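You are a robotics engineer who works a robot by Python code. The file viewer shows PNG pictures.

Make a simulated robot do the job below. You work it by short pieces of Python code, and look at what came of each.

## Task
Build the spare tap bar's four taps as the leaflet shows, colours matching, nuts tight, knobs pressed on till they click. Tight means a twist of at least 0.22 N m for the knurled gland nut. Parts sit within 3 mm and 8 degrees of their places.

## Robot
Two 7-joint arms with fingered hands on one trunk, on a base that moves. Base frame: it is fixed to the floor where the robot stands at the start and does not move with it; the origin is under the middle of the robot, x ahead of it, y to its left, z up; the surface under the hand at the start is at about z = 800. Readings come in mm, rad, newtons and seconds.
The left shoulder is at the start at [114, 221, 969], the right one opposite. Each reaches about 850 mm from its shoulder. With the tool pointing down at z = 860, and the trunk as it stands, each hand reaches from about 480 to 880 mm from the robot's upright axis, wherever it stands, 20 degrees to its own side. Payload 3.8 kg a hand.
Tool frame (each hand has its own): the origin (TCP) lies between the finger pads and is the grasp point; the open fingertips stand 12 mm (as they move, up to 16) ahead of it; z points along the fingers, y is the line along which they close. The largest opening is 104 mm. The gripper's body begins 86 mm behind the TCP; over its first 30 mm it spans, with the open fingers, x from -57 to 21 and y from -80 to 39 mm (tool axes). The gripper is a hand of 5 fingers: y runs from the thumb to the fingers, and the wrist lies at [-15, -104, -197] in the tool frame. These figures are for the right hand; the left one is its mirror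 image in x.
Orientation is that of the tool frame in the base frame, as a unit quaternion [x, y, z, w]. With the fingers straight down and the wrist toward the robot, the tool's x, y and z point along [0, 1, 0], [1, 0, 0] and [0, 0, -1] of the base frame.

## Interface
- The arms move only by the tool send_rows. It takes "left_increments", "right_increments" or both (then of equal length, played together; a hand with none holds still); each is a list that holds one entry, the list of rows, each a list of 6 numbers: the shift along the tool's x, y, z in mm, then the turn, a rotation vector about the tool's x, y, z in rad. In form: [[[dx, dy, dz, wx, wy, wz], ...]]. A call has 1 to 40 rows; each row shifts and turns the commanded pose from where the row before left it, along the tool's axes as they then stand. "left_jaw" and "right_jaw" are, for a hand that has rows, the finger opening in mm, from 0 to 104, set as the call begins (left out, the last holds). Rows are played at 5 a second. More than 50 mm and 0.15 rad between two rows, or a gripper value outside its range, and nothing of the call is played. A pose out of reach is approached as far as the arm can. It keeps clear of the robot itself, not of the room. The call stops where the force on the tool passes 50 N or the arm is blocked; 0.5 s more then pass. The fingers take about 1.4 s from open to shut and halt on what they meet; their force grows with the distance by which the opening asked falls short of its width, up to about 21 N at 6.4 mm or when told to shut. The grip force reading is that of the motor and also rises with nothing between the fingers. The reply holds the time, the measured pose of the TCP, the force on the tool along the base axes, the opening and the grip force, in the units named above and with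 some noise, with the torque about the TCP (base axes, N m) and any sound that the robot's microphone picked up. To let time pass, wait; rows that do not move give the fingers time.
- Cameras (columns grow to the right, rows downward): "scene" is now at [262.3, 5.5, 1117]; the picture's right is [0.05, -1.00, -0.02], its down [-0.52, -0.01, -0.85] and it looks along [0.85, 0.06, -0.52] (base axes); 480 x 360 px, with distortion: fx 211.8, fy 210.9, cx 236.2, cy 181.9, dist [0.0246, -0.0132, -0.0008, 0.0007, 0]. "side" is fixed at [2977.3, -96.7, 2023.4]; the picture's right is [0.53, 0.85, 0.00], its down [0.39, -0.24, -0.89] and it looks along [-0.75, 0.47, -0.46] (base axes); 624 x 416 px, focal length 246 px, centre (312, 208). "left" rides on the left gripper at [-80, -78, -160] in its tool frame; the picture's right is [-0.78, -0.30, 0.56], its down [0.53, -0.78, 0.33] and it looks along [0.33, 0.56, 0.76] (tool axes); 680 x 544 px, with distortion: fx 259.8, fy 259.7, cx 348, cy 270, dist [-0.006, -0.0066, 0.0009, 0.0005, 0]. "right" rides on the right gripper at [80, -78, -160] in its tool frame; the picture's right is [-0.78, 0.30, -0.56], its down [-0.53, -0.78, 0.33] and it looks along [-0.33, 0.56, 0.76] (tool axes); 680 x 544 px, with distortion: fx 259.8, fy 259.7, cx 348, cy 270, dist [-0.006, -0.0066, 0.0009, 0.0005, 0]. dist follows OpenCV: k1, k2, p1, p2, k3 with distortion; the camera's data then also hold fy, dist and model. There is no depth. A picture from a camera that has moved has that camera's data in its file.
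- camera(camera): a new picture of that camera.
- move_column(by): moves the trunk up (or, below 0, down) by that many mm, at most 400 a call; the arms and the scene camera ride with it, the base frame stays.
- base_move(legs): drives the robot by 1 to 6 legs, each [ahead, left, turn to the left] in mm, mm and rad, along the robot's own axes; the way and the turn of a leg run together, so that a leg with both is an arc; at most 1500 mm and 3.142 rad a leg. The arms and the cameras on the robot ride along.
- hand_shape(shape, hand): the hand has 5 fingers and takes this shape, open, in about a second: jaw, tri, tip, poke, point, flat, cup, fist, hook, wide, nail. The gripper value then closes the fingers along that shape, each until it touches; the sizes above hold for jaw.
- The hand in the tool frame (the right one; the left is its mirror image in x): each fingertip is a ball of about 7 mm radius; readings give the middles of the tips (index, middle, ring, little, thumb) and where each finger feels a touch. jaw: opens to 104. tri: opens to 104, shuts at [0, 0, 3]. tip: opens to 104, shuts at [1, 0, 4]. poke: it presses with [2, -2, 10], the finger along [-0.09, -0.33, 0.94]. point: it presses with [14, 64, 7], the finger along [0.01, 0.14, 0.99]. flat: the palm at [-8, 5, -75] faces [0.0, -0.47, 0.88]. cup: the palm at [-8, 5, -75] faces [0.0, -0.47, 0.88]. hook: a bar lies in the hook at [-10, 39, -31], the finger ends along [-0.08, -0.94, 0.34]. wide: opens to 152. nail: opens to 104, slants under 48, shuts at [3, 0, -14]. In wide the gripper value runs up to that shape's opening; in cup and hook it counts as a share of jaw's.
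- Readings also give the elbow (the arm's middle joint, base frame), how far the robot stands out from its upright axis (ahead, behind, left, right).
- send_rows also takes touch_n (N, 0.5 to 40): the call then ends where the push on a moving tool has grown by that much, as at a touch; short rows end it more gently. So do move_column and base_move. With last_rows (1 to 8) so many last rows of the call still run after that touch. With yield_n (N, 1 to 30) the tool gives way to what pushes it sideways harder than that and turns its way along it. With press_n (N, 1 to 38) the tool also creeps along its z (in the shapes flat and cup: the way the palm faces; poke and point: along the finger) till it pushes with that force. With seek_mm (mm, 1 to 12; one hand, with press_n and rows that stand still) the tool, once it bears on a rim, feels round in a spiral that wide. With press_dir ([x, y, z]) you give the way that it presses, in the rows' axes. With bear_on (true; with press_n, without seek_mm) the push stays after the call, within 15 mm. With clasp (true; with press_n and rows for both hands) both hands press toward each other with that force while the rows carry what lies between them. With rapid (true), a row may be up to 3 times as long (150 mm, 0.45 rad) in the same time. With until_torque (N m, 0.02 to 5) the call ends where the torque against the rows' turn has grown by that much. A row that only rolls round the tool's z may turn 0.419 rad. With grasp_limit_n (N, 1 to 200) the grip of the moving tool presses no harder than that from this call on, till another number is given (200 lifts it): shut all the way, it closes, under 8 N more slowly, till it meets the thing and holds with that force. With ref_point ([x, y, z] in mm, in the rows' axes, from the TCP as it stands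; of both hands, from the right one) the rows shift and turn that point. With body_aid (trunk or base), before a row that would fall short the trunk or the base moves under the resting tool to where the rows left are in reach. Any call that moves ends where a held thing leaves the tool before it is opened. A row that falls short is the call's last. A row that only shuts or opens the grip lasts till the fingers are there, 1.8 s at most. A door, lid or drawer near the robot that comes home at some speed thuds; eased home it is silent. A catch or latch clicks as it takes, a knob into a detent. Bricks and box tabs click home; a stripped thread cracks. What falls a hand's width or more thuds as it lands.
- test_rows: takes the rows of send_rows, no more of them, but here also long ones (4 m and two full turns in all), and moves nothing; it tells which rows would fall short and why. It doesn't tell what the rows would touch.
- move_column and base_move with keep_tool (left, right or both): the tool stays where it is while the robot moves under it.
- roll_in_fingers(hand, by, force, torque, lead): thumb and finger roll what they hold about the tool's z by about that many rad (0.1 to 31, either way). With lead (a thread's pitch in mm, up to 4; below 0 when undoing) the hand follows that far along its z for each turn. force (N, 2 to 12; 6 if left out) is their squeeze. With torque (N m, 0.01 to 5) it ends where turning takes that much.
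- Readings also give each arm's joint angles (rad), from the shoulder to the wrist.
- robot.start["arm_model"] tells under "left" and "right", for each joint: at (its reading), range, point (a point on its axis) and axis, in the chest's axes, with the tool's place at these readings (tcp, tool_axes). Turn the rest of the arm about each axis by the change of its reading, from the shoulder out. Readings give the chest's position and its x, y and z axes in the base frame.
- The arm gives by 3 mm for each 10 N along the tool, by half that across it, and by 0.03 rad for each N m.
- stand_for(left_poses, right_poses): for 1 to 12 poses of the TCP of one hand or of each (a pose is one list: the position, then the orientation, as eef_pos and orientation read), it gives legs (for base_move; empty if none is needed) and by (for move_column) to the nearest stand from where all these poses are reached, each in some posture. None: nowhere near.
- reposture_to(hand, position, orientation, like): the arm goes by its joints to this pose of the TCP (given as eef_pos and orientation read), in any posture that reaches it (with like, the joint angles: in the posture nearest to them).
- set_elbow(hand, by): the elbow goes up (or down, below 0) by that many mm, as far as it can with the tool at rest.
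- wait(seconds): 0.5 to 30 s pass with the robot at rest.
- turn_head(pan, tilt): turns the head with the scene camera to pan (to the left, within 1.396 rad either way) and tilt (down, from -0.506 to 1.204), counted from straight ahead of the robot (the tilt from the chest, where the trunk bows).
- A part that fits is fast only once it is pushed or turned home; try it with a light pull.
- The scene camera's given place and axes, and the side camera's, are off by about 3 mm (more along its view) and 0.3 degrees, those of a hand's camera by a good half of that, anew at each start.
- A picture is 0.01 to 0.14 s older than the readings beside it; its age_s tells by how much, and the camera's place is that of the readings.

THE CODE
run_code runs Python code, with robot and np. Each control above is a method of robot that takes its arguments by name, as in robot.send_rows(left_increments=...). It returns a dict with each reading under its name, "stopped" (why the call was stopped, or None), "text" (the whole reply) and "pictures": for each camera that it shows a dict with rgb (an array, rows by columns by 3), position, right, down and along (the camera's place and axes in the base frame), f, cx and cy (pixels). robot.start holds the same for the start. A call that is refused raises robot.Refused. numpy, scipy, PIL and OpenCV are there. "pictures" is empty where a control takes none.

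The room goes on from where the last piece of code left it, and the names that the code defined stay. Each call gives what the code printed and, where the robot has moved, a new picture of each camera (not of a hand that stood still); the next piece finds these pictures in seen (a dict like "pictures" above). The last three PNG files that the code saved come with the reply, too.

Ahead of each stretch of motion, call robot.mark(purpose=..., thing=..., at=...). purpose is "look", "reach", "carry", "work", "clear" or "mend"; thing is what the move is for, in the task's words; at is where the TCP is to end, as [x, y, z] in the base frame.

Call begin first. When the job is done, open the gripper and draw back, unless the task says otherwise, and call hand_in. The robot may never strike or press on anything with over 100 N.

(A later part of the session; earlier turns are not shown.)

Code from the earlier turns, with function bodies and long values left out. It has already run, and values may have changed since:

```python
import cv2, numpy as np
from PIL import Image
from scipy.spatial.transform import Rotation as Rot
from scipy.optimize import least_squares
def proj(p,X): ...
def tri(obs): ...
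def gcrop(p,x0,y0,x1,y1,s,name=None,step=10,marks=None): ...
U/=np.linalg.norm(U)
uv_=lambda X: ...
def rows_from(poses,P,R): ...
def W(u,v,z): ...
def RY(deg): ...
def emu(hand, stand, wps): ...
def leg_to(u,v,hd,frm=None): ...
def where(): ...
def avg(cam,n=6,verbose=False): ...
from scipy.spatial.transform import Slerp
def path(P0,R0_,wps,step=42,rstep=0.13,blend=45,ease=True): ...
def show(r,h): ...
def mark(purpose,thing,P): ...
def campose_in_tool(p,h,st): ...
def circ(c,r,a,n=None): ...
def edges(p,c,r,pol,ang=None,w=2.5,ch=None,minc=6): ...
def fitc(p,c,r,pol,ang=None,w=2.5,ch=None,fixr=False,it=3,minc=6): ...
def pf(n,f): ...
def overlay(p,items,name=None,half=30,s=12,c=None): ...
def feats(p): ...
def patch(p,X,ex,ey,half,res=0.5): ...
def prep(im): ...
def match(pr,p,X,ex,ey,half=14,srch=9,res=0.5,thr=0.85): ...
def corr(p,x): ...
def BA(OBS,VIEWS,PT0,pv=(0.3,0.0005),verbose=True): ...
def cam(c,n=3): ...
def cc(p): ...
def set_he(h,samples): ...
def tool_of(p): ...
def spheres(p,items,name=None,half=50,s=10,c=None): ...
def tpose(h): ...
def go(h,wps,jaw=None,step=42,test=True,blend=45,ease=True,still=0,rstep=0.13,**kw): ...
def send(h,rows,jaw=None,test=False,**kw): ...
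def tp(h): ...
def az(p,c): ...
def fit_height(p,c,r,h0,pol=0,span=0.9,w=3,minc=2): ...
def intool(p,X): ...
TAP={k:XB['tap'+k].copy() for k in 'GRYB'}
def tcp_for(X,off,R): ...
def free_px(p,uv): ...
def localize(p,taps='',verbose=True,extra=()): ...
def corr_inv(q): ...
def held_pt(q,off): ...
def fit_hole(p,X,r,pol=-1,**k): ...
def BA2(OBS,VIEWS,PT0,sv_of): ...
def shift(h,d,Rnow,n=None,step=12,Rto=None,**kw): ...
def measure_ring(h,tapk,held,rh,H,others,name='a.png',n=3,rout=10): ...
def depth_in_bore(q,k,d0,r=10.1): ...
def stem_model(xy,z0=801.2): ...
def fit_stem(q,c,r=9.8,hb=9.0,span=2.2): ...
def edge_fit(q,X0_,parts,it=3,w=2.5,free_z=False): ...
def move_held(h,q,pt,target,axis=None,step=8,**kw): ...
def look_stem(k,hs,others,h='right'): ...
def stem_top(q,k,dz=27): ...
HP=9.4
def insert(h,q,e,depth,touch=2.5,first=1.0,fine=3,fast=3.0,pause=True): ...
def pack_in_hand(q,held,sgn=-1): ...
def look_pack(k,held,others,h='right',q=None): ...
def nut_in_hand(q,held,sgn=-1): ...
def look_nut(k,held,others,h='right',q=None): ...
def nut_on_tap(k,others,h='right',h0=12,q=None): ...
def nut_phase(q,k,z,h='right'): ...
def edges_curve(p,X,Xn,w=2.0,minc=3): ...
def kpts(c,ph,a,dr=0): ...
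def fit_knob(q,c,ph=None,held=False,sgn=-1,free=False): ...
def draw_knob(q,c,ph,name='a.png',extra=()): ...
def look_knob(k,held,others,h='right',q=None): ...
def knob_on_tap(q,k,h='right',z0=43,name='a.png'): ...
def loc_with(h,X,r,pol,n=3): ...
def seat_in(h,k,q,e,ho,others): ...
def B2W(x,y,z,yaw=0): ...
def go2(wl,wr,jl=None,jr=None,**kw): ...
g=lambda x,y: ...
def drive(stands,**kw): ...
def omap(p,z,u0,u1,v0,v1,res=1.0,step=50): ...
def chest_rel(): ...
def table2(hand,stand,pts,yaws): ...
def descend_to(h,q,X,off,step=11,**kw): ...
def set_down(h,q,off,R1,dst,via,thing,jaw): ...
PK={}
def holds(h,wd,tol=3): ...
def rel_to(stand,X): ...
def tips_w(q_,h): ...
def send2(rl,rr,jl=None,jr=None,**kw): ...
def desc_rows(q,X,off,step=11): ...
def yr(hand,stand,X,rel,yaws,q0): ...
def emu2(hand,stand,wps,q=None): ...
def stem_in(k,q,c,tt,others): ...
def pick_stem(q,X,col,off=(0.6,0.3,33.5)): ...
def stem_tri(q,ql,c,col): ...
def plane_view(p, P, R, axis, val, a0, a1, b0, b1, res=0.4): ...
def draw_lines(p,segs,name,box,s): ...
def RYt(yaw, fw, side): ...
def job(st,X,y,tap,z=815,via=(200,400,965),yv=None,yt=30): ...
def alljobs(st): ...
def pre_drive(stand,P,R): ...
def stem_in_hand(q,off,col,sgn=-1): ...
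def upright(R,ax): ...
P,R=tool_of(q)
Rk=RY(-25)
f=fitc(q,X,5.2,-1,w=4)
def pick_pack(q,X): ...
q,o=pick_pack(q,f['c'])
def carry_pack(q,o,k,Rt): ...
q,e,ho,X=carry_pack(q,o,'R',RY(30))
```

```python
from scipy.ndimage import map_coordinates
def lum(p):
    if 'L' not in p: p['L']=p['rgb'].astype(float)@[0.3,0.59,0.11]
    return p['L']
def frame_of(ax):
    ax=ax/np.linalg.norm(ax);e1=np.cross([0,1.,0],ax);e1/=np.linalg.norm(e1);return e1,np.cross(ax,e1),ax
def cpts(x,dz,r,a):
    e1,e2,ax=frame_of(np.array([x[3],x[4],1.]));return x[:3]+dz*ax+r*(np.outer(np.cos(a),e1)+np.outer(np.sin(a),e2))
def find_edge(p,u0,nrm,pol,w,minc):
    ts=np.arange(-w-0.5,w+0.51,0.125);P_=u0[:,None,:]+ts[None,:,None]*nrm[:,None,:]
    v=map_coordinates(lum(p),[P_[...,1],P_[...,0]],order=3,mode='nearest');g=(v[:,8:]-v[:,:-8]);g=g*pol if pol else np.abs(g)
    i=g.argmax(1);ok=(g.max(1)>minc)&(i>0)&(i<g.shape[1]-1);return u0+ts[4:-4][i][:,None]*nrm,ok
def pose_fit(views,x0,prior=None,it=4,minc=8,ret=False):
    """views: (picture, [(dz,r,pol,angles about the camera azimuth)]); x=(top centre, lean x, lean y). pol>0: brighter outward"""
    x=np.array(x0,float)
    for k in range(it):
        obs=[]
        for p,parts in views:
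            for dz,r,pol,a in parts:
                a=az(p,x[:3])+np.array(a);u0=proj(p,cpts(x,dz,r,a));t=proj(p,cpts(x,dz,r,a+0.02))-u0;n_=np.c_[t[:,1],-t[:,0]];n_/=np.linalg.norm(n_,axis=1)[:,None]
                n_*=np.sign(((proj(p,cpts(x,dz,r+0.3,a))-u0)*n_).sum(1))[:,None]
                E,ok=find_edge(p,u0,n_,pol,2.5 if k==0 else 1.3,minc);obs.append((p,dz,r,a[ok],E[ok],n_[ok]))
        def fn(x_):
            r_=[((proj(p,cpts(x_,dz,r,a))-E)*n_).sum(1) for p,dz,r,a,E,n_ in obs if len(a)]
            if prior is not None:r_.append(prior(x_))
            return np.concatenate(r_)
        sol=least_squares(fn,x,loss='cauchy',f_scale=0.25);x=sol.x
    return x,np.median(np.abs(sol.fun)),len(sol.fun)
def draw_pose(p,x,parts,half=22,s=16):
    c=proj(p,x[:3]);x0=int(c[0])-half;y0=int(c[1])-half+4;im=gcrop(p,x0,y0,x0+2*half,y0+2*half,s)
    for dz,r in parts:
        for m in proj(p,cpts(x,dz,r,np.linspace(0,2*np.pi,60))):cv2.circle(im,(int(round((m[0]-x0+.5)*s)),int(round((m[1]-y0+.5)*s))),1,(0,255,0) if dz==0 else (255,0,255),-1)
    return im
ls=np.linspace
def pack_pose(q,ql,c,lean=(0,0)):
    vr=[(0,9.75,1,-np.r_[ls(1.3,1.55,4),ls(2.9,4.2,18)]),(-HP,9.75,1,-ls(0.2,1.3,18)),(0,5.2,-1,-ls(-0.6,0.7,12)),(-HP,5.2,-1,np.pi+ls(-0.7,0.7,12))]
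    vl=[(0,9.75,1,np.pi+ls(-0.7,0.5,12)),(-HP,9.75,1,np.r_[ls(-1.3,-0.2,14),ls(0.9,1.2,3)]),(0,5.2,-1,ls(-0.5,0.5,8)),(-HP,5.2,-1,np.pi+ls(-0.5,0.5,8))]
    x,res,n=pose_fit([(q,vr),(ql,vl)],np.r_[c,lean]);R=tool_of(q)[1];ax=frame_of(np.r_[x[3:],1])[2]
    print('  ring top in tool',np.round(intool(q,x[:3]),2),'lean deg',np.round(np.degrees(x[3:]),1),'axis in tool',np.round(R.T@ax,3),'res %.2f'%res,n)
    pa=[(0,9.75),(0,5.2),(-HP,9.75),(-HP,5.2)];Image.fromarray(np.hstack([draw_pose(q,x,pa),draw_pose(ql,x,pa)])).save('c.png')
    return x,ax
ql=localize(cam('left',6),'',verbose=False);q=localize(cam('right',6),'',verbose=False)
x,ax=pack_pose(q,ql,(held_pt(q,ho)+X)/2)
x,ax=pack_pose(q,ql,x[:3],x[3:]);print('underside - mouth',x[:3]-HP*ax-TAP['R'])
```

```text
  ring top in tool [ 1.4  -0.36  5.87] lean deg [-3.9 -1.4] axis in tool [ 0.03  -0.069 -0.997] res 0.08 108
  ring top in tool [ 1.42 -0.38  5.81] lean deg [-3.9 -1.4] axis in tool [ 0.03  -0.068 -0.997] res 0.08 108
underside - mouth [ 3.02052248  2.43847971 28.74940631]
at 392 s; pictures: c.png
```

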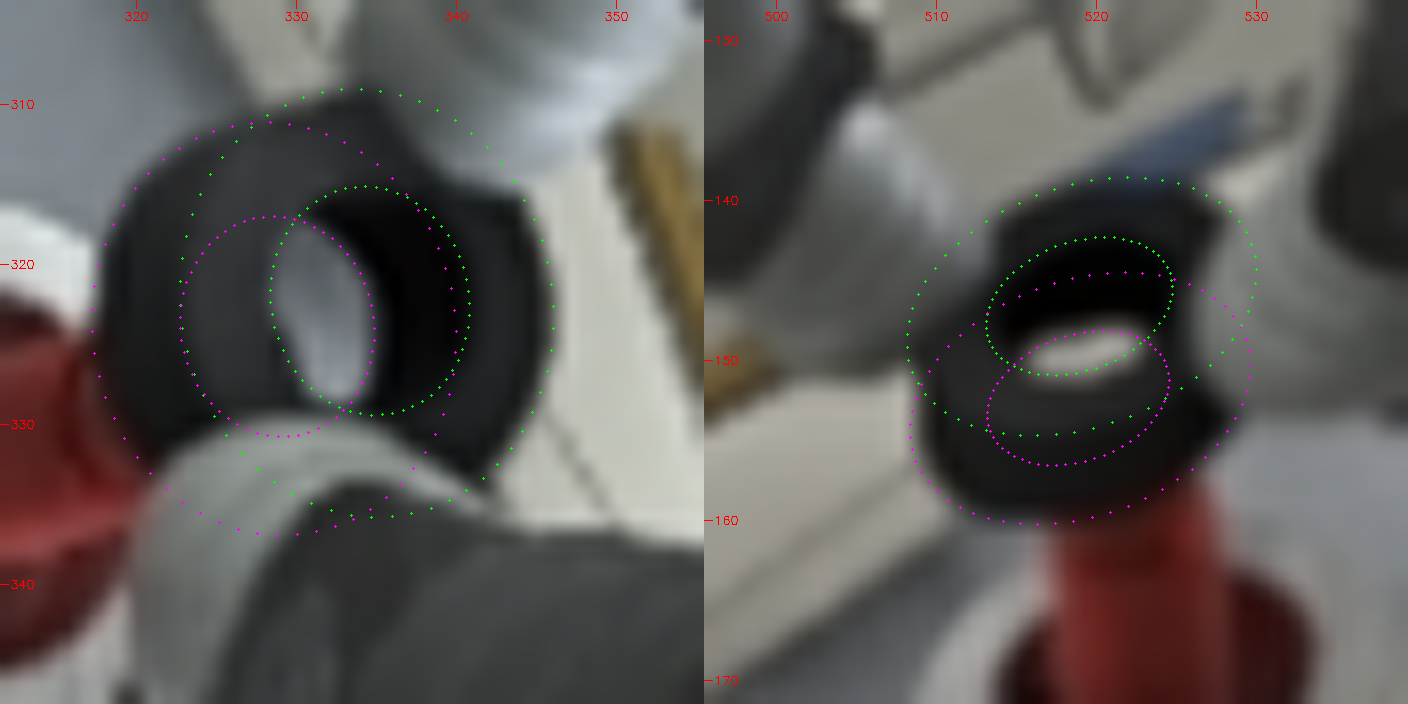

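```python
b=x[:3]-HP*ax;hx=intool(q,x[:3]);hax=tool_of(q)[1].T@ax
r=move_held('right',q,b,TAP['R']+[0.3,0.3,28.9],ax,step=2.5)
ql=localize(cam('left',5),'',verbose=False);q=localize(cam('right',5),'',verbose=False)
a0=tool_of(q)[1]@hax
x,ax=pack_pose(q,ql,held_pt(q,hx),a0[:2]/a0[2]);e=x[:3]-HP*ax-TAP['R'];print('underside - mouth',e)
```

```text
t 392.3 right stop: None | xyz [563.4 374.4 933.1] uv [200.9 689.3] yaw 30.0 z-axis [-0.062 -0.02  -0.998] | F [-0.2, 0.0, -1.1] T [-0.03, -0.01, 0.01] | w 10.6 g 5.9
   > right_touch: [[1.8, 8.2, 4.4], -, -, -, [1.0, -10.9, 5.5]]
   > right joints allow a turn about the tool's z of: [1.396, -0.873]
     by camera [562.47 374.89 932.73] uv [200.14 690.06] z-axis [-0.0632 -0.0232 -0.9977] tips [[0.3, 12.0, 5.2], [0.9, -15.6, 3.2]]
  ring top in tool [ 1.67 -0.62  5.72] lean deg [-1.8  0.1] axis in tool [ 0.054 -0.081 -0.995] res 0.08 95
underside - mouth [ 0.05169701 -0.34677014 29.19335729]
at 392 s; pictures: scene, right, side, c.png
```

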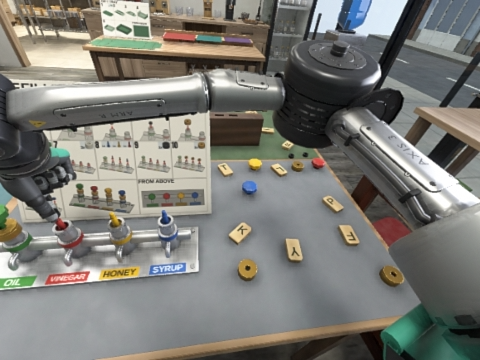

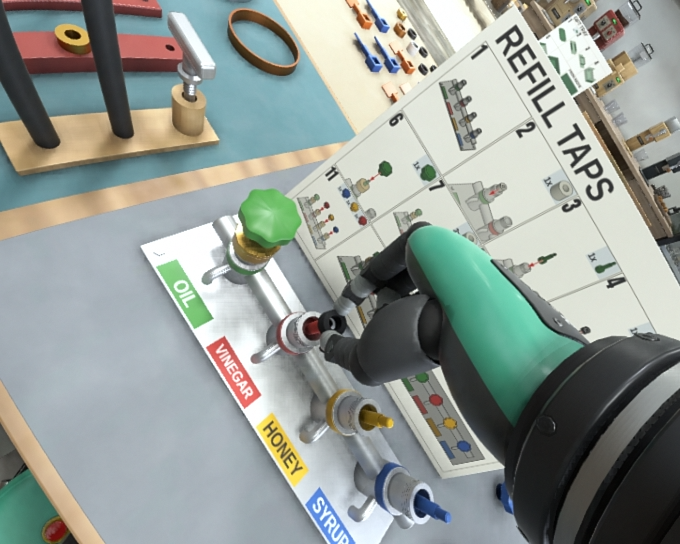

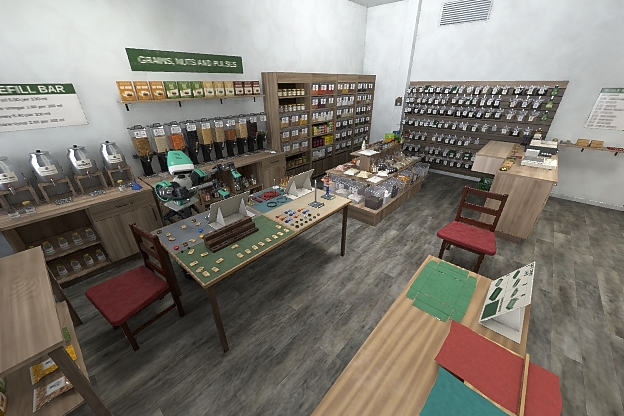

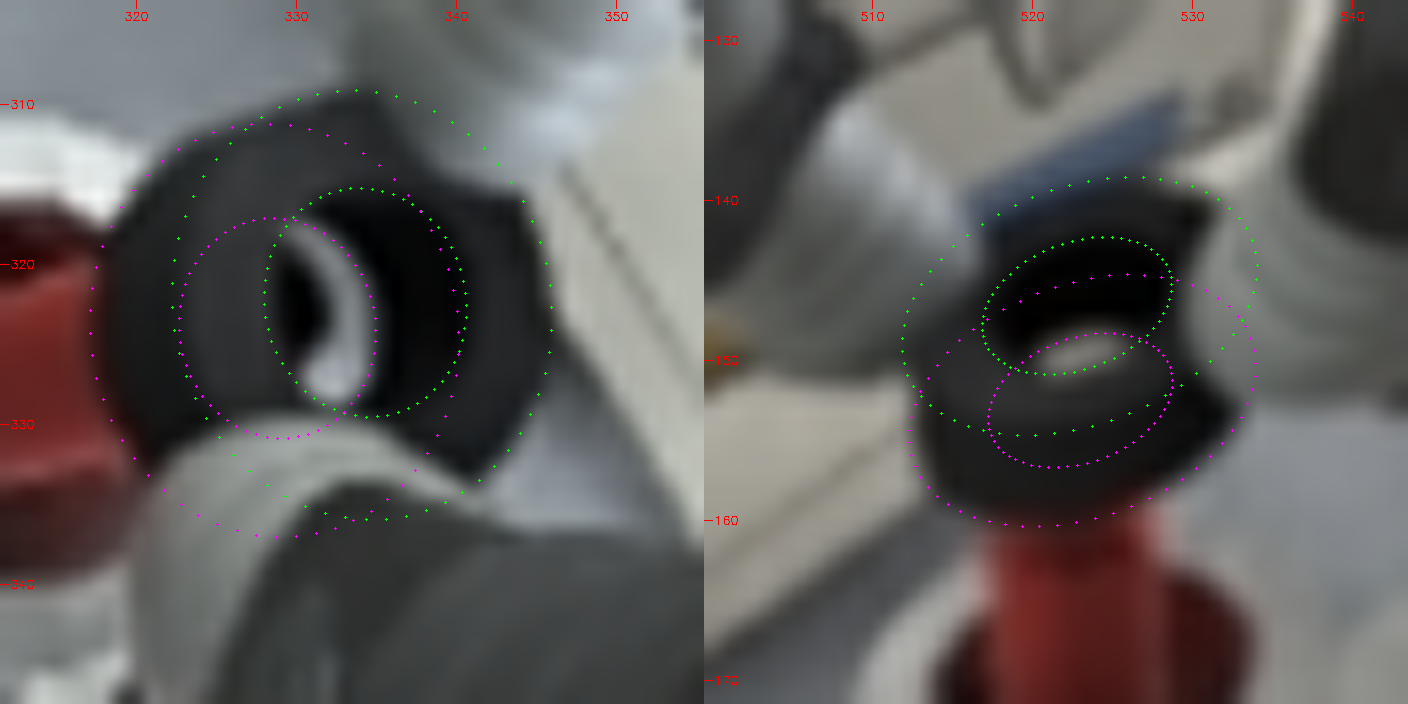

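```python
def repack(k,n=4):
    global hx,hax
    ql=localize(cam('left',n),'',verbose=False);q=localize(cam('right',n),'',verbose=False)
    a0=tool_of(q)[1]@hax;c0=held_pt(q,hx)
    vr=[(0,9.75,1,-np.r_[ls(1.3,1.55,4),ls(2.9,4.2,18)]),(-HP,9.75,1,-ls(0.2,1.3,18))]
    vl=[(0,9.75,1,np.pi+ls(-0.9,-0.5,4)),(-HP,9.75,1,np.r_[ls(-1.3,-0.2,14),ls(0.3,1.2,8)])]
    x0=np.r_[c0,a0[:2]/a0[2]]
    x,res,m=pose_fit([(q,vr),(ql,vl)],x0,prior=lambda x:np.r_[(x[3:]-x0[3:])*20,(x[2]-x0[2])*0.3]);ax=frame_of(np.r_[x[3:],1])[2];e=x[:3]-HP*ax-TAP[k]
    print('  ring top in tool',np.round(intool(q,x[:3]),2),'lean',np.round(np.degrees(x[3:]),1),'res %.2f'%res,m,'| underside - mouth',np.round(e,2))
    pa=[(0,9.75),(0,5.2),(-HP,9.75)];Image.fromarray(np.hstack([draw_pose(q,x,pa),draw_pose(ql,x,pa)])).save('c.png')
    hx=intool(q,x[:3]);return q,e
hx=intool(q,x[:3]);hax=tool_of(q)[1].T@ax
r=insert('right',q,e-[0.2,0.2,27.5],9.5,first=3,fine=0,touch=2,pause=False)
q,e=repack('R')
if r['stopped'] is None and np.linalg.norm(e[:2])<1.6:
    r=insert('right',q,e-[0,0,15.5],13,first=1.5,fine=2,pause=np.linalg.norm(e[:2])>0.3)
    q,e=repack('R')
```

```text
t 393.8 right stop: None | xyz [564.6 376.  921. ] uv [202.5 690.5] yaw 30.0 z-axis [-0.062 -0.02  -0.998] | F [0.5, 0.3, 0.1] T [-0.01, 0.02, 0.0] | w 9.8 g 6.3
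   > right_touch: [[0.7, 7.8, 5.1], -, -, -, [0.3, -11.6, 5.7]]
   > right joints allow a turn about the tool's z of: [1.396, -0.873]
     by camera [565.24 376.45 921.35] uv [203.24 690.77] z-axis [-0.061  -0.0216 -0.9979] tips [[0.3, 12.0, 5.2], [-0.1, -16.1, 2.5]]
  ring top in tool [ 1.5  -1.37  4.72] lean [-1.8 -0.2] res 0.08 58 | underside - mouth [ 0.46  0.12 18.79]
t 395.4 right stop: stopped in row 5 (right hand): the force on the tool changed by as much as was asked; the commanded pose now lies on the row's line, as far along as the tool got | xyz [563.2 374.3 919.6] uv [200.7 689.3] yaw 30.0 z-axis [-0.062 -0.02  -0.998] | F [-0.6, 0.3, 2.6] T [0.01, 0.01, 0.03] | w 11.7 g 6.1
   > right_touch: [[1.4, 7.2, 4.8], -, -, -, [0.8, -12.2, 5.6]]
   > right joints allow a turn about the tool's z of: [1.396, -0.873]
   > stopped in row 5 (right hand): the force on the tool changed by as much as was asked; the commanded pose now lies on the row's line, as far along as the tool got
     by camera [562.81 375.62 919.31] uv [200.67 690.67] z-axis [-0.0624 -0.0224 -0.9978] tips [[0.3, 12.0, 5.2], [0.0, -16.8, 3.6]]
  ring top in tool [ 1.56 -1.48  4.28] lean [-1.9  0.1] res 0.08 57 | underside - mouth [-0.5  -0.29 17.86]
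at 395 s; pictures: scene, right, side, c.png
```

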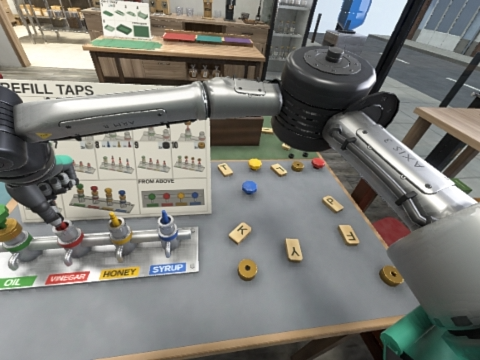

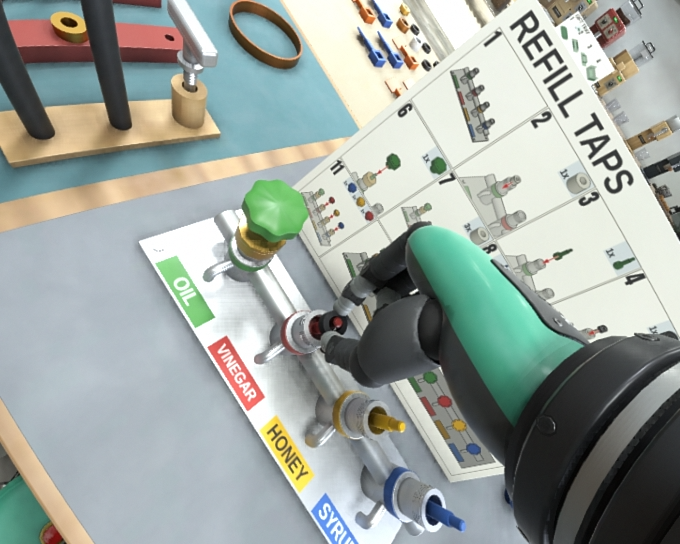

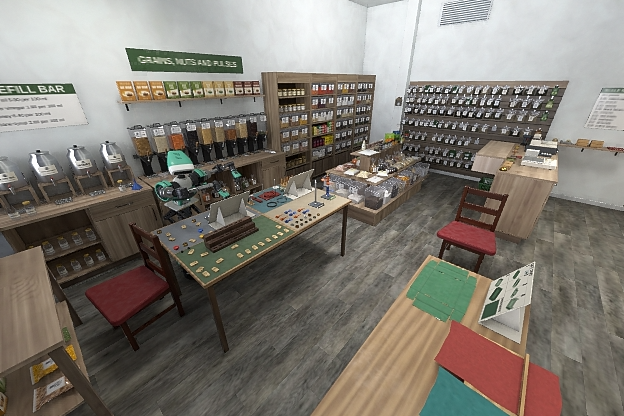

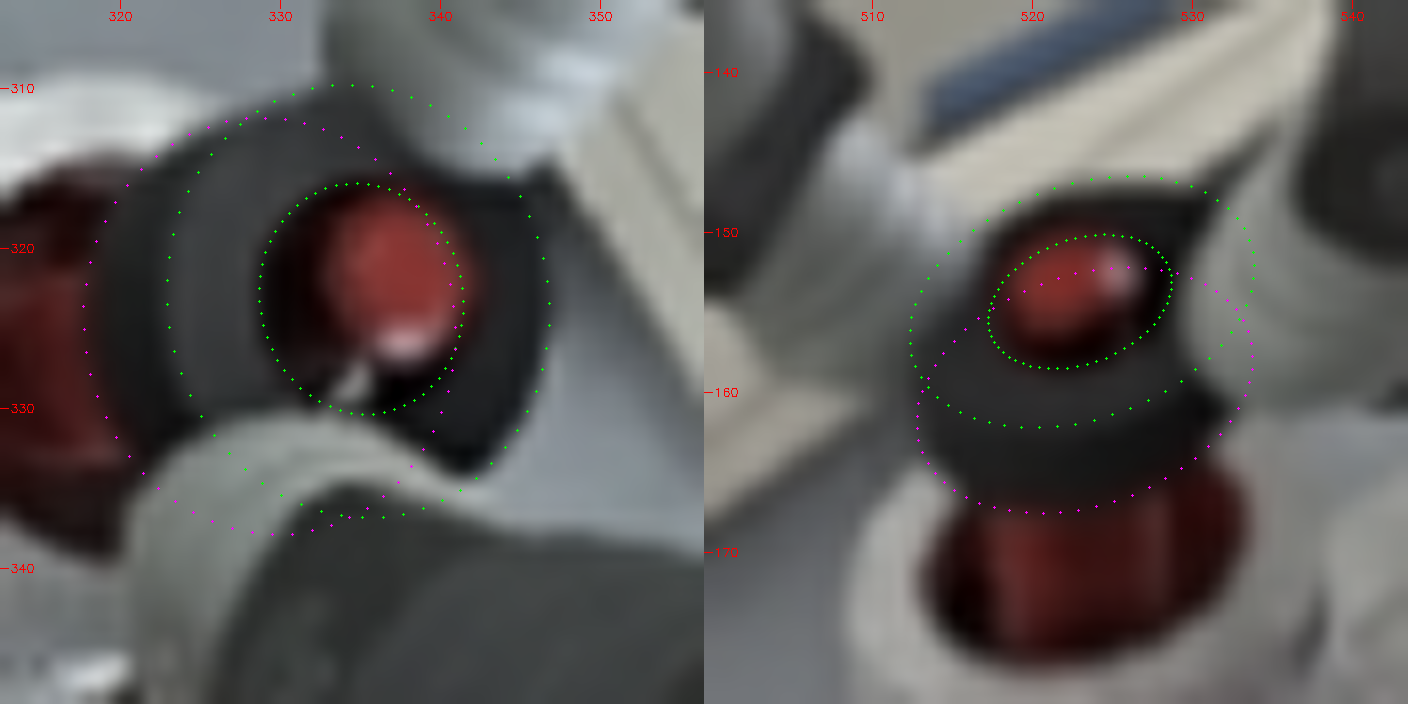

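```python
ql=localize(cam('left',5),'',verbose=False);q=localize(cam('right',5),'',verbose=False)
def blob(p,c0,ch,rad=6):
    im=p['rgb'].astype(float)@np.array(ch);y,x=np.mgrid[:im.shape[0],:im.shape[1]];c=np.array(c0,float)
    for i in range(3):
        m=(x-c[0])**2+(y-c[1])**2<rad**2;v=im[m];w=np.clip(v-(v.max()*0.5),0,None);w=np.minimum(w,v.max()*0.15);c=np.array([(x[m]*w).sum(),(y[m]*w).sum()])/w.sum()
    return c
a=blob(q,(337.5,321.5),[1,0,0]);b=blob(ql,(522.5,153),[1,0,0],5);T,rs=tri([(q,a),(ql,b)]);print(a,b,T-TAP['R'],rs)
c=held_pt(q,hx);fh=fitc(q,c,5.2,-1,ang=az(q,c)+ls(-1.3,1.3,30),fixr=True);print('hole',fh['c']-TAP['R'],'fit',c-TAP['R'])
```

```text
[337.79553579 322.06886965] [522.53153911 152.92884777] [ 1.06989943 -0.38172818 27.67134634] [array([-0.2,  0.3]), array([-0.3, -0.1])]
hole [-1.20861286 -0.55091264 27.25419181] fit [-0.82027488 -0.2831761  27.25419181]
at 395 s; pictures: none, as the robot has not moved
```

```python
P,R=tool_of(q)
rows=[list(R.T@[0.6,0.0,0.9])+list(R.T@[0,0.016,0]),list(R.T@[0.8,0.05,0])+list(R.T@[0,0.016,0]),[0]*6]+[list(R.T@[0,0,-1.0])+[0,0,0]]*4+[list(R.T@[-0.15,0,-2.3])+[0,0,0]]*5
r=send('right',rows,touch_n=2.5)
q,e=repack('R')
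```

```text
t 396.8 right stop: stopped in row 5 (right hand): the held thing left the tool; the commanded pose is now the measured one | xyz [564.3 375.7 920.8] uv [202.1 690.3] yaw 30.1 z-axis [-0.098 -0.025 -0.995] | F [0.2, 0.1, 1.6] T [0.01, 0.0, -0.01] | w 8.9 g 6.3
   > right_touch: [[1.9, 3.3, 6.0], -, -, -, [1.6, -8.4, 4.9]]
   > right joints allow a turn about the tool's z of: [1.396, -0.873]
   > stopped in row 5 (right hand): the held thing left the tool; the commanded pose is now the measured one
     by camera [565.62 374.75 920.58] uv [203.12 689.03] z-axis [-0.0962 -0.0234 -0.9951] tips [[2.5, 7.0, 3.4], [0.9, -13.7, 2.0]]
  ring top in tool [ 2.86 -2.99  9.44] lean [0.1 0.3] res 0.17 29 | underside - mouth [-2.06 -0.93 13.7 ]
at 401 s; pictures: scene, right, side, c.png
```

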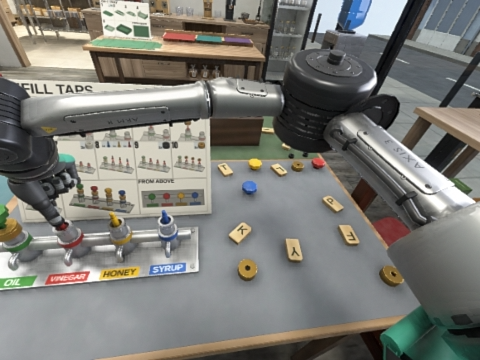

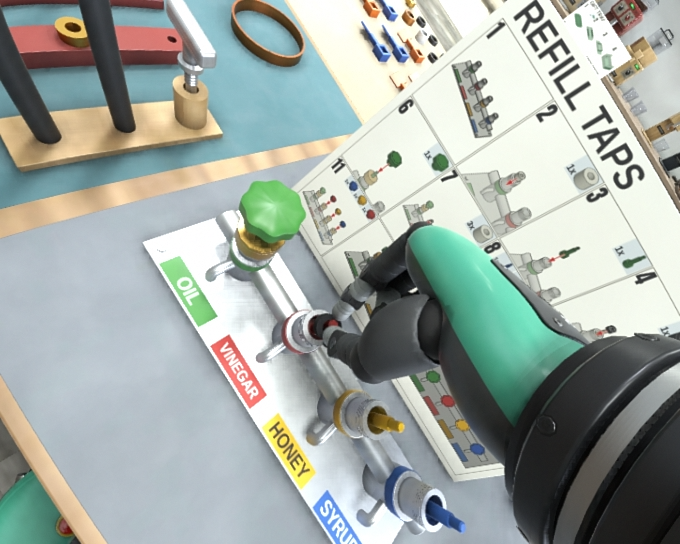

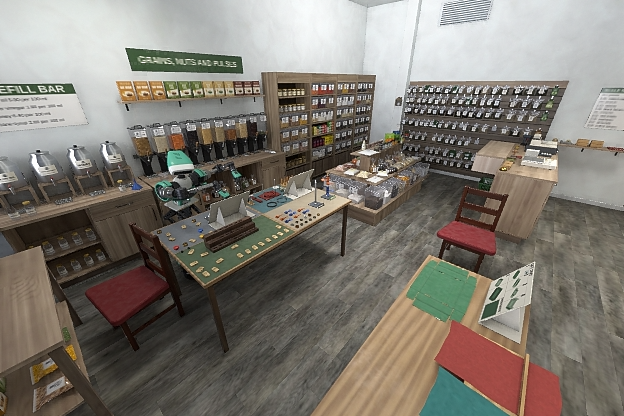

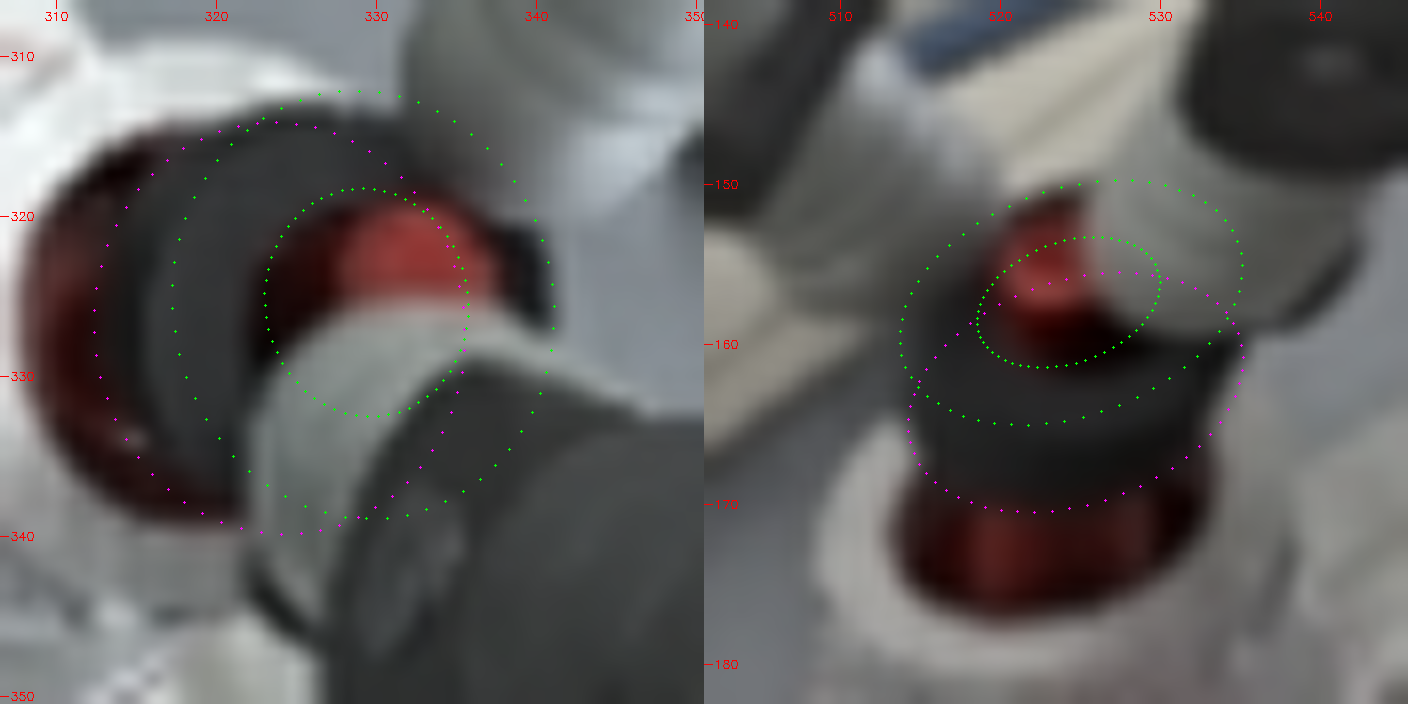

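```python
mark('mend','black packing ring',tpose('right')[0])
r=send('right',[[0]*6],jaw=32)
ql=localize(cam('left',5),'',verbose=False);q=localize(cam('right',5),'',verbose=False)
def two_views(k,z=12,name='c.png',half=28,s=12):
    ims=[]
    for p in (q,ql):
        c=proj(p,TAP[k]+[0,0,z]);ims.append(gcrop(p,int(c[0])-half,int(c[1])-half,int(c[0])+half,int(c[1])+half,s))
    Image.fromarray(np.hstack(ims)).save(name)
two_views('R')
```

```text
t 404.6 right stop: None | xyz [564.  375.7 920.3] uv [201.8 690.4] yaw 30.1 z-axis [-0.098 -0.025 -0.995] | F [-0.8, -0.5, 0.3] T [-0.01, 0.01, 0.02] | w 31.9 g 0.0
   > left_mean force: [-0.08, -0.1, 0.2]
   > right_mean force: [0.19, 0.09, 0.46]
   > right joints allow a turn about the tool's z of: [1.396, -0.873]
     by camera [563.8  374.49 919.06] uv [201.3 689.3] z-axis [-0.0975 -0.0252 -0.9949] tips [[-0.6, 23.3, 4.1], [-0.5, -24.2, 3.0]]
at 405 s; pictures: scene, right, side, c.png
```

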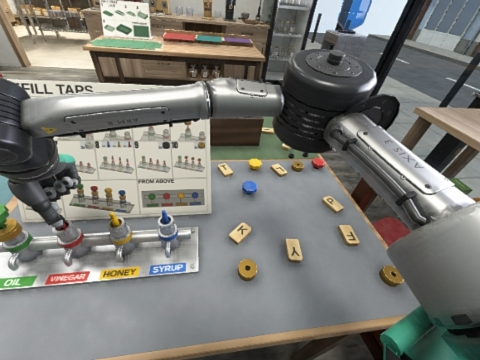

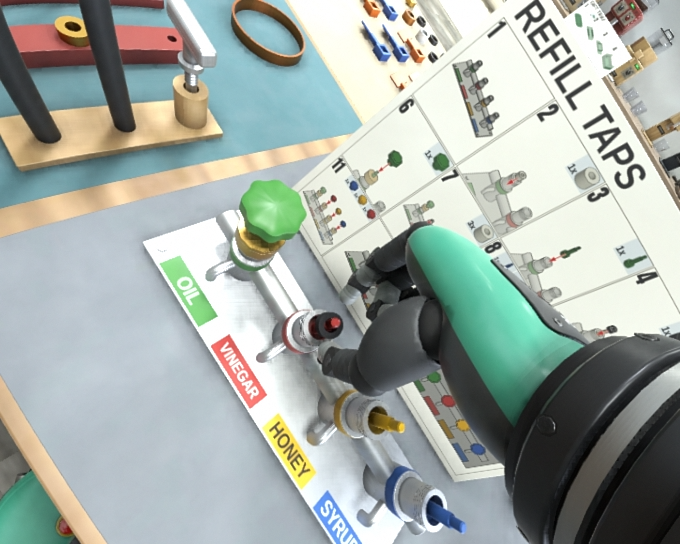

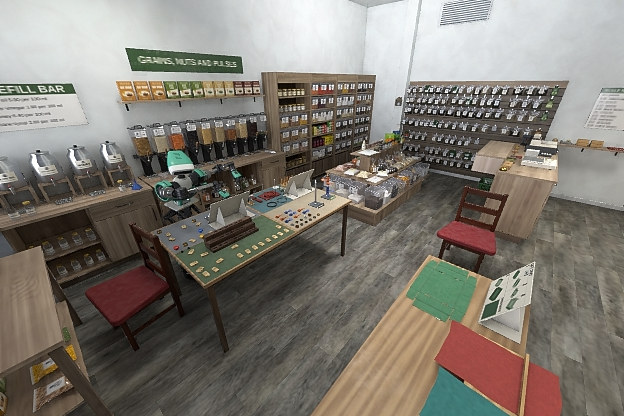

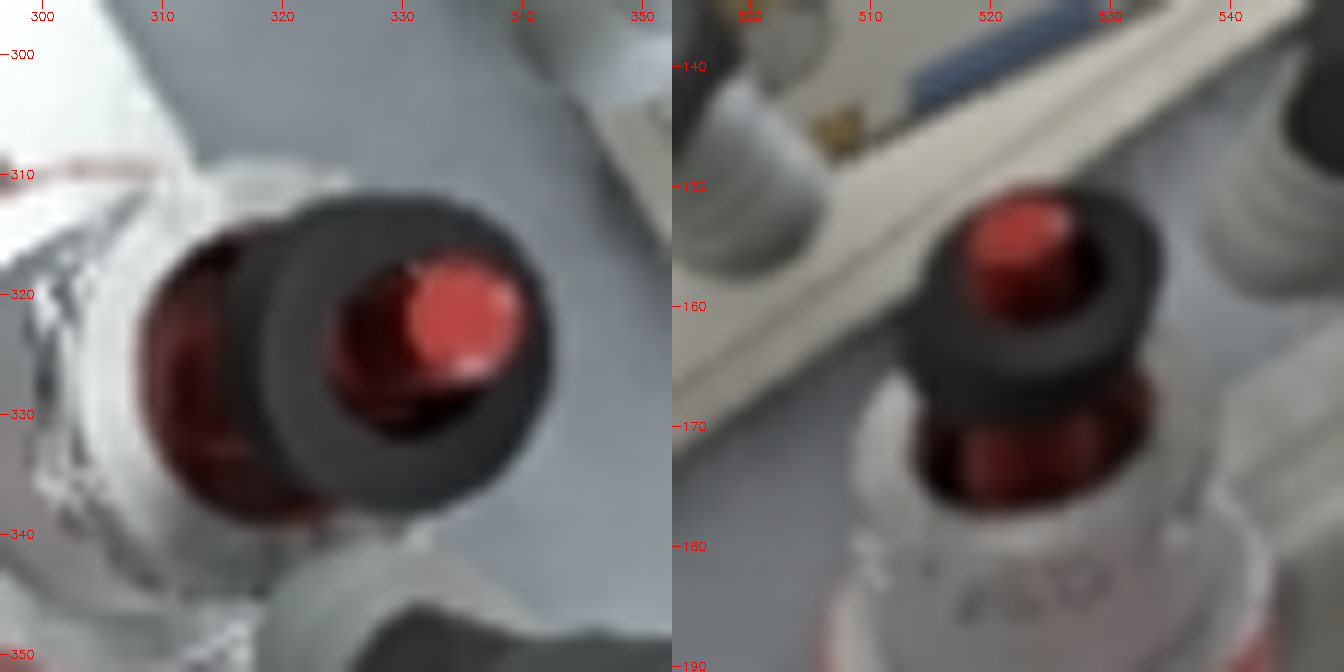

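```python
vr=[(0,9.75,1,np.pi+ls(-1.6,1.6,40)),(-HP,9.75,1,np.r_[ls(-1.4,-0.8,8),ls(0.8,1.4,8)]),(0,5.2,1,ls(-1.6,1.6,24))]
vl=[(0,9.75,1,np.pi+np.r_[ls(-1.6,-0.6,12),ls(0.6,1.6,12)]),(-HP,9.75,1,ls(-1.4,1.4,28)),(0,5.2,1,ls(-1.4,1.4,14))]
x0=np.r_[TAP['R']+[-1.5,-0.5,24.5],-0.15,-0.05]
for i in range(2):
    x,res,m=pose_fit([(q,vr),(ql,vl)],x0,minc=3);x0=x
ax=frame_of(np.r_[x[3:],1])[2];print('top',x[:3]-TAP['R'],'under',x[:3]-HP*ax-TAP['R'],'lean',np.degrees(x[3:]),res,m,'in tool',intool(q,x[:3]),tool_of(q)[1].T@ax)
pa=[(0,9.75),(0,5.2),(-HP,9.75)];Image.fromarray(np.hstack([draw_pose(q,x,pa),draw_pose(ql,x,pa)])).save('c.png')
a=blob(q,(335,322),[1,0,0]);b=blob(ql,(522.5,153.5),[1,0,0],5);T,rs=tri([(q,a),(ql,b)]);print(a,b,T-TAP['R'],rs)
```

```text
top [-0.87299073 -0.93503274 21.60075949] under [ 0.55834905  0.25936298 12.38747097] lean [-8.90124389 -7.42773155] 0.17164078277250672 125 in tool [ 1.83652161 -2.07557516 10.15682818] [ 0.07453921 -0.28127168 -0.95672888]
[335.0328243  322.17002112] [521.51349799 151.87133831] [-1.69301492  0.73337302 32.46684453] [array([ 0.4, -0.9]), array([0.7, 0.1])]
at 405 s; pictures: c.png
```

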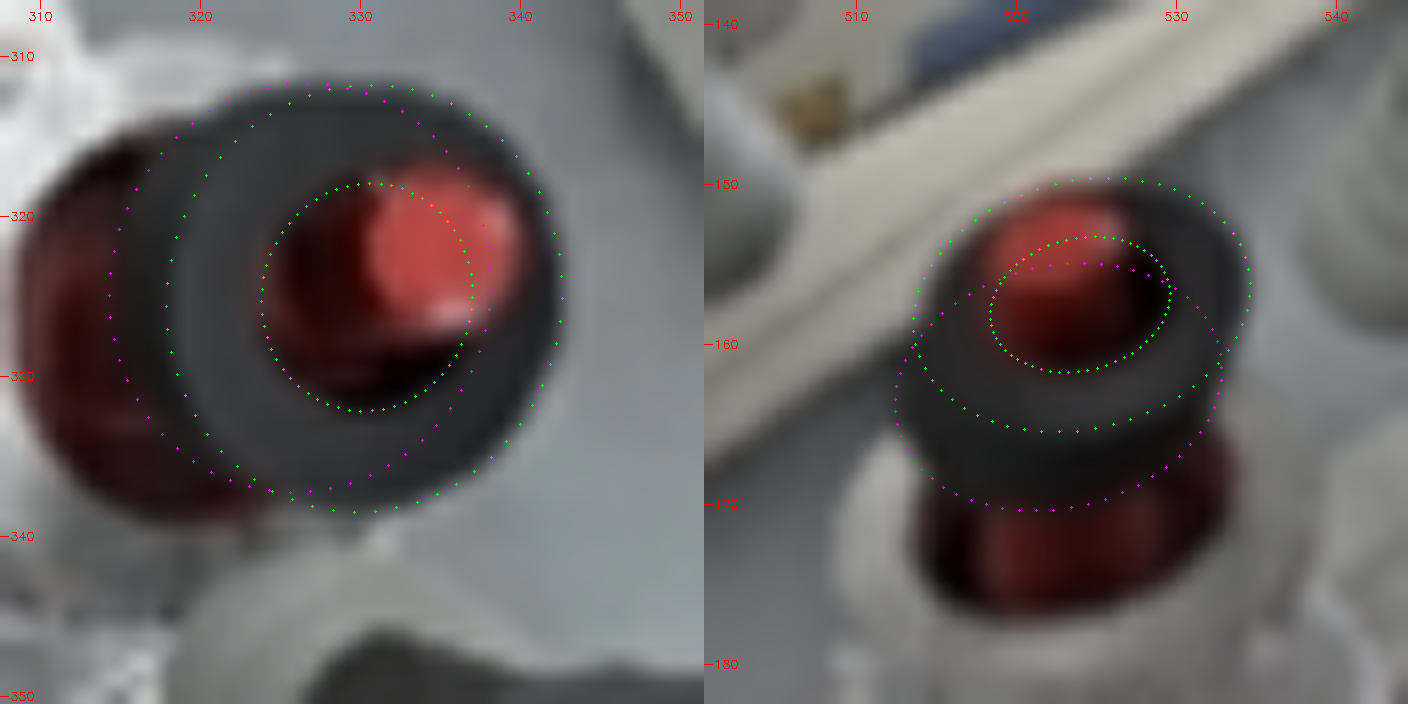

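```python
P,R=tool_of(q);R1=RYt(30,8,0);tgt=tcp_for(x[:3],[0.3,0.0,1.8],R1);print(R1.T@ax,tgt-P)
mark('mend','black packing ring',tgt)
r=send('right',rows_from(path(P,R,[(tgt,R1)],step=4,rstep=0.06,ease=False),P,R))
ql=localize(cam('left',4),'',verbose=False);q=localize(cam('right',4),'',verbose=False)
x,res,m=pose_fit([(q,vr),(ql,vl)],x,minc=3);ax=frame_of(np.r_[x[3:],1])[2]
print('top',x[:3]-TAP['R'],'lean',np.degrees(x[3:]),res,m,'in tool',intool(q,x[:3]),tool_of(q)[1].T@ax)
o=intool(q,x[:3])
if abs(o[0]-0.3)<1.5 and abs(o[1])<1.5 and o[2]<3:
    r=send('right',[[0]*6],jaw=0,grasp_limit_n=5)
    ql=localize(cam('left',4),'',verbose=False);q=localize(cam('right',4),'',verbose=False)
    vr2=[(0,9.75,1,-np.r_[ls(1.3,1.55,4),ls(2.9,4.2,18)]),(-HP,9.75,1,-ls(0.8,1.3,8)),(0,5.2,1,ls(-1.6,1.6,24))]
    vl2=[(0,9.75,1,np.pi+ls(-0.9,-0.5,4)),(-HP,9.75,1,ls(-1.2,1.2,28)),(0,5.2,1,ls(-1.4,1.4,14))]
    x,res,m=pose_fit([(q,vr2),(ql,vl2)],x,minc=3);ax=frame_of(np.r_[x[3:],1])[2]
    print('top',x[:3]-TAP['R'],'under',x[:3]-HP*ax-TAP['R'],'lean',np.degrees(x[3:]),res,m,'in tool',intool(q,x[:3]),tool_of(q)[1].T@ax)
Image.fromarray(np.hstack([draw_pose(q,x,pa),draw_pose(ql,x,pa)])).save('c.png')
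```

```text
[ 0.02283386 -0.05867642 -0.99801588] [-3.70391226 -0.88401136 -8.04314019]
t 405.9 right stop: None | xyz [561.6 374.9 911.6] uv [199.3 690.3] yaw 30.2 z-axis [ 0.096  0.101 -0.99 ] | F [-0.3, 0.4, 0.1] T [-0.02, -0.01, 0.0] | w 31.9 g 0.1
   > right joints allow a turn about the tool's z of: [1.745, -0.873]
     by camera [559.91 374.13 911.24] uv [197.47 690.06] z-axis [ 0.0976  0.1009 -0.9901] tips [[-0.6, 23.3, 4.1], [-0.5, -24.2, 3.0]]
top [-0.94903564 -0.95600934 22.02200435] lean [-9.01736081 -7.79705366] 0.18615121459360842 136 in tool [ 0.5281688  -0.23484397  1.20590796] [ 0.01932362 -0.06385254 -0.99777224]
t 407.2 right stop: None | xyz [561.8 374.9 911.7] uv [199.5 690.3] yaw 30.2 z-axis [ 0.095  0.1   -0.99 ] | F [0.3, 0.4, -0.2] T [-0.03, -0.02, -0.01] | w 14.7 g 5.1
   > left_mean force: [0.04, 0.07, -0.03]
   > right_mean force: [0.12, 0.03, -0.13]
   > right_touch: [[0.7, 7.9, 4.1], -, -, -, [-0.6, -12.1, 2.8]]
   > right joints allow a turn about the tool's z of: [1.745, -0.873]
     by camera [560.18 374.23 911.31] uv [197.75 690.08] z-axis [ 0.0967  0.0998 -0.9903] tips [[0.8, 11.6, 4.0], [-0.5, -16.3, 3.2]]
top [-1.78463001 -1.58710786 21.96332809] under [-0.44013959 -0.52526131 12.72077285] lean [-8.33466771 -6.58252226] 0.1709802739636364 85 in tool [ 0.88562131 -1.43390877  1.20566077] [ 0.02510651 -0.04268353 -0.99877314]
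at 407 s; pictures: scene, right, side, c.png
```

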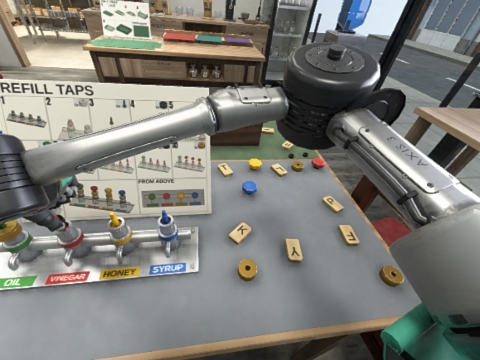

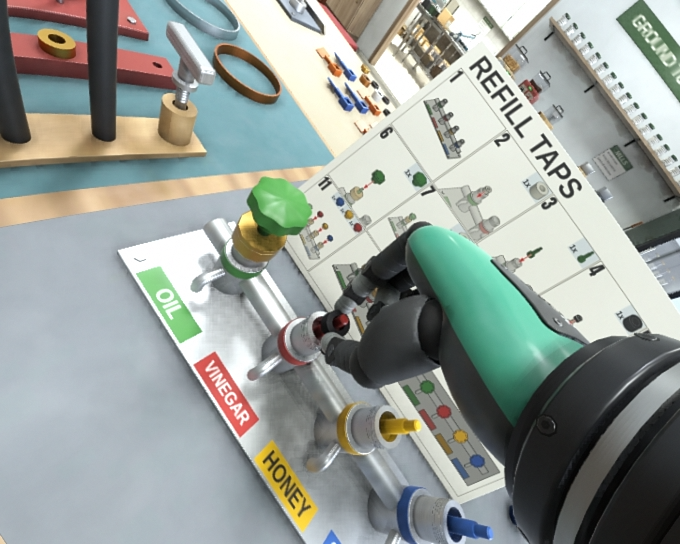

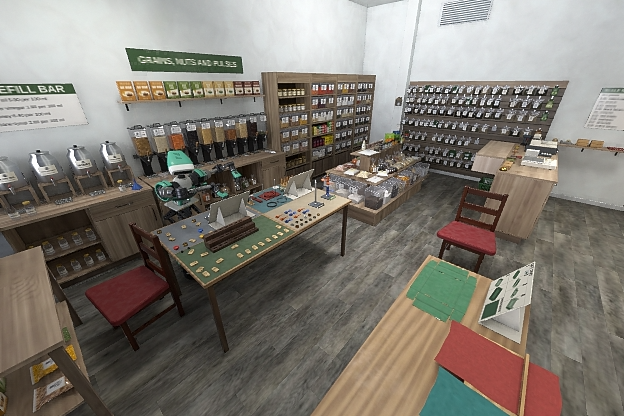

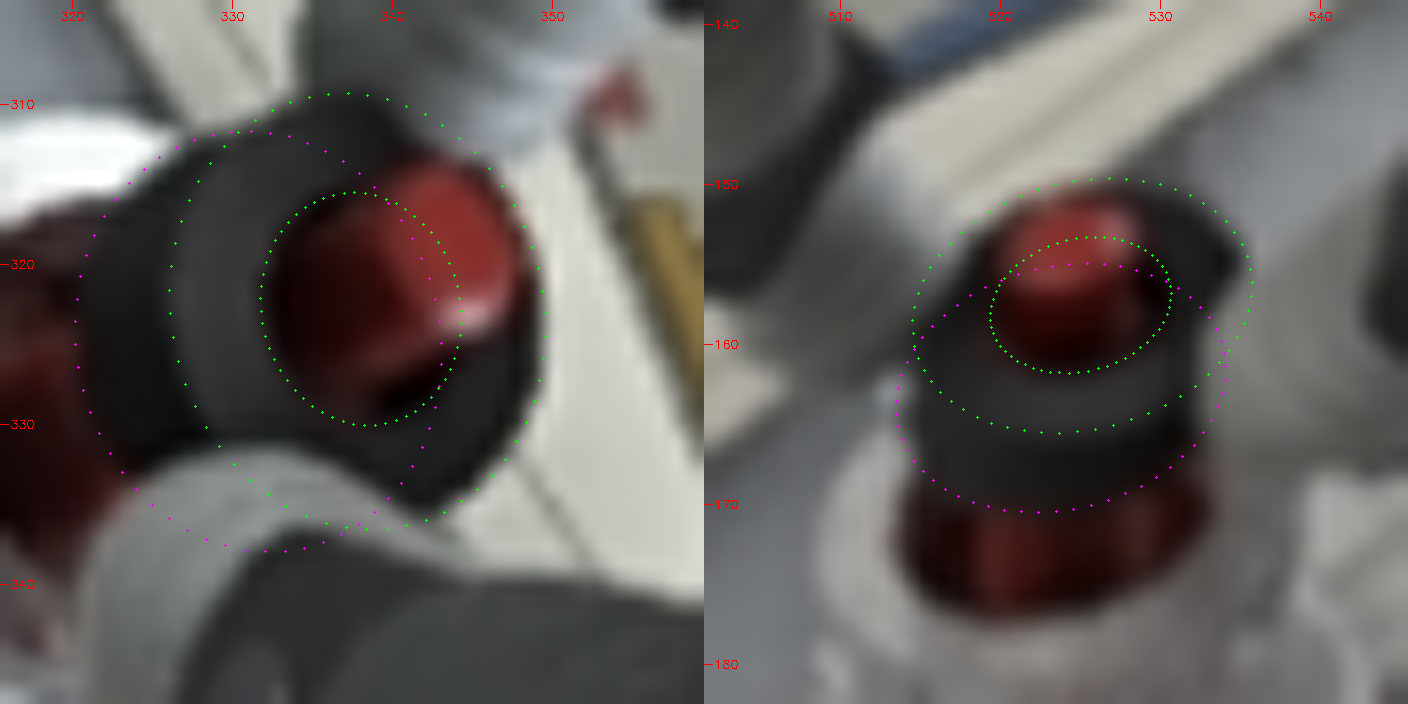

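```python
hx=intool(q,x[:3]);hax=tool_of(q)[1].T@ax
b=x[:3]-(HP-2)*ax
P,R=tool_of(q);Rd=Rot.from_rotvec(np.cross(ax,[0,0,1.])).as_matrix();tg=np.r_[TAP['R'][:2],b[2]+0.2]
sl=Slerp([0,1],Rot.from_matrix([np.eye(3),Rd]))
poses=[(b+(tg-b)*t+sl(t).as_matrix()@(P-b),sl(t).as_matrix()@R) for t in np.arange(1,5)/4]
mark('mend','black packing ring',poses[-1][0])
r=send('right',rows_from(poses,P,R),touch_n=4)
def repack2(k,n=4):
    global hx,hax,q,ql
    ql=localize(cam('left',n),'',verbose=False);q=localize(cam('right',n),'',verbose=False)
    a0=tool_of(q)[1]@hax;x0=np.r_[held_pt(q,hx),a0[:2]/a0[2]]
    x,res,m=pose_fit([(q,vr2),(ql,vl2)],x0,minc=3,prior=lambda x:np.r_[(x[3:]-x0[3:])*5,(x[2]-x0[2])*0.3]);ax=frame_of(np.r_[x[3:],1])[2];e=x[:3]-HP*ax-TAP[k]
    print('  ring top in tool',np.round(intool(q,x[:3]),2),'lean',np.round(np.degrees(x[3:]),1),'res %.2f'%res,m,'| underside - mouth',np.round(e,2))
    Image.fromarray(np.hstack([draw_pose(q,x,pa),draw_pose(ql,x,pa)])).save('c.png')
    return x,ax,e
x,ax,e=repack2('R')
```

```text
t 408.5 right stop: None | xyz [562.7 375.7 912. ] uv [200.6 690.8] yaw 30.1 z-axis [-0.043 -0.011 -0.999] | F [-0.4, -0.6, 0.2] T [0.01, 0.02, -0.01] | w 15.0 g 5.1
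   > right_touch: [[1.2, 7.6, 3.9], -, -, -, [-0.1, -12.7, 2.1]]
   > right joints allow a turn about the tool's z of: [1.396, -0.873]
     by camera [562.19 375.72 912.02] uv [200.1  690.94] z-axis [-0.0426 -0.0107 -0.999 ] tips [[0.8, 11.6, 4.0], [-0.5, -16.3, 3.2]]
  ring top in tool [ 0.33 -0.79  2.19] lean [1.  0.4] res 0.14 80 | underside - mouth [ 0.11  0.17 11.58]
at 409 s; pictures: scene, right, side, c.png
```

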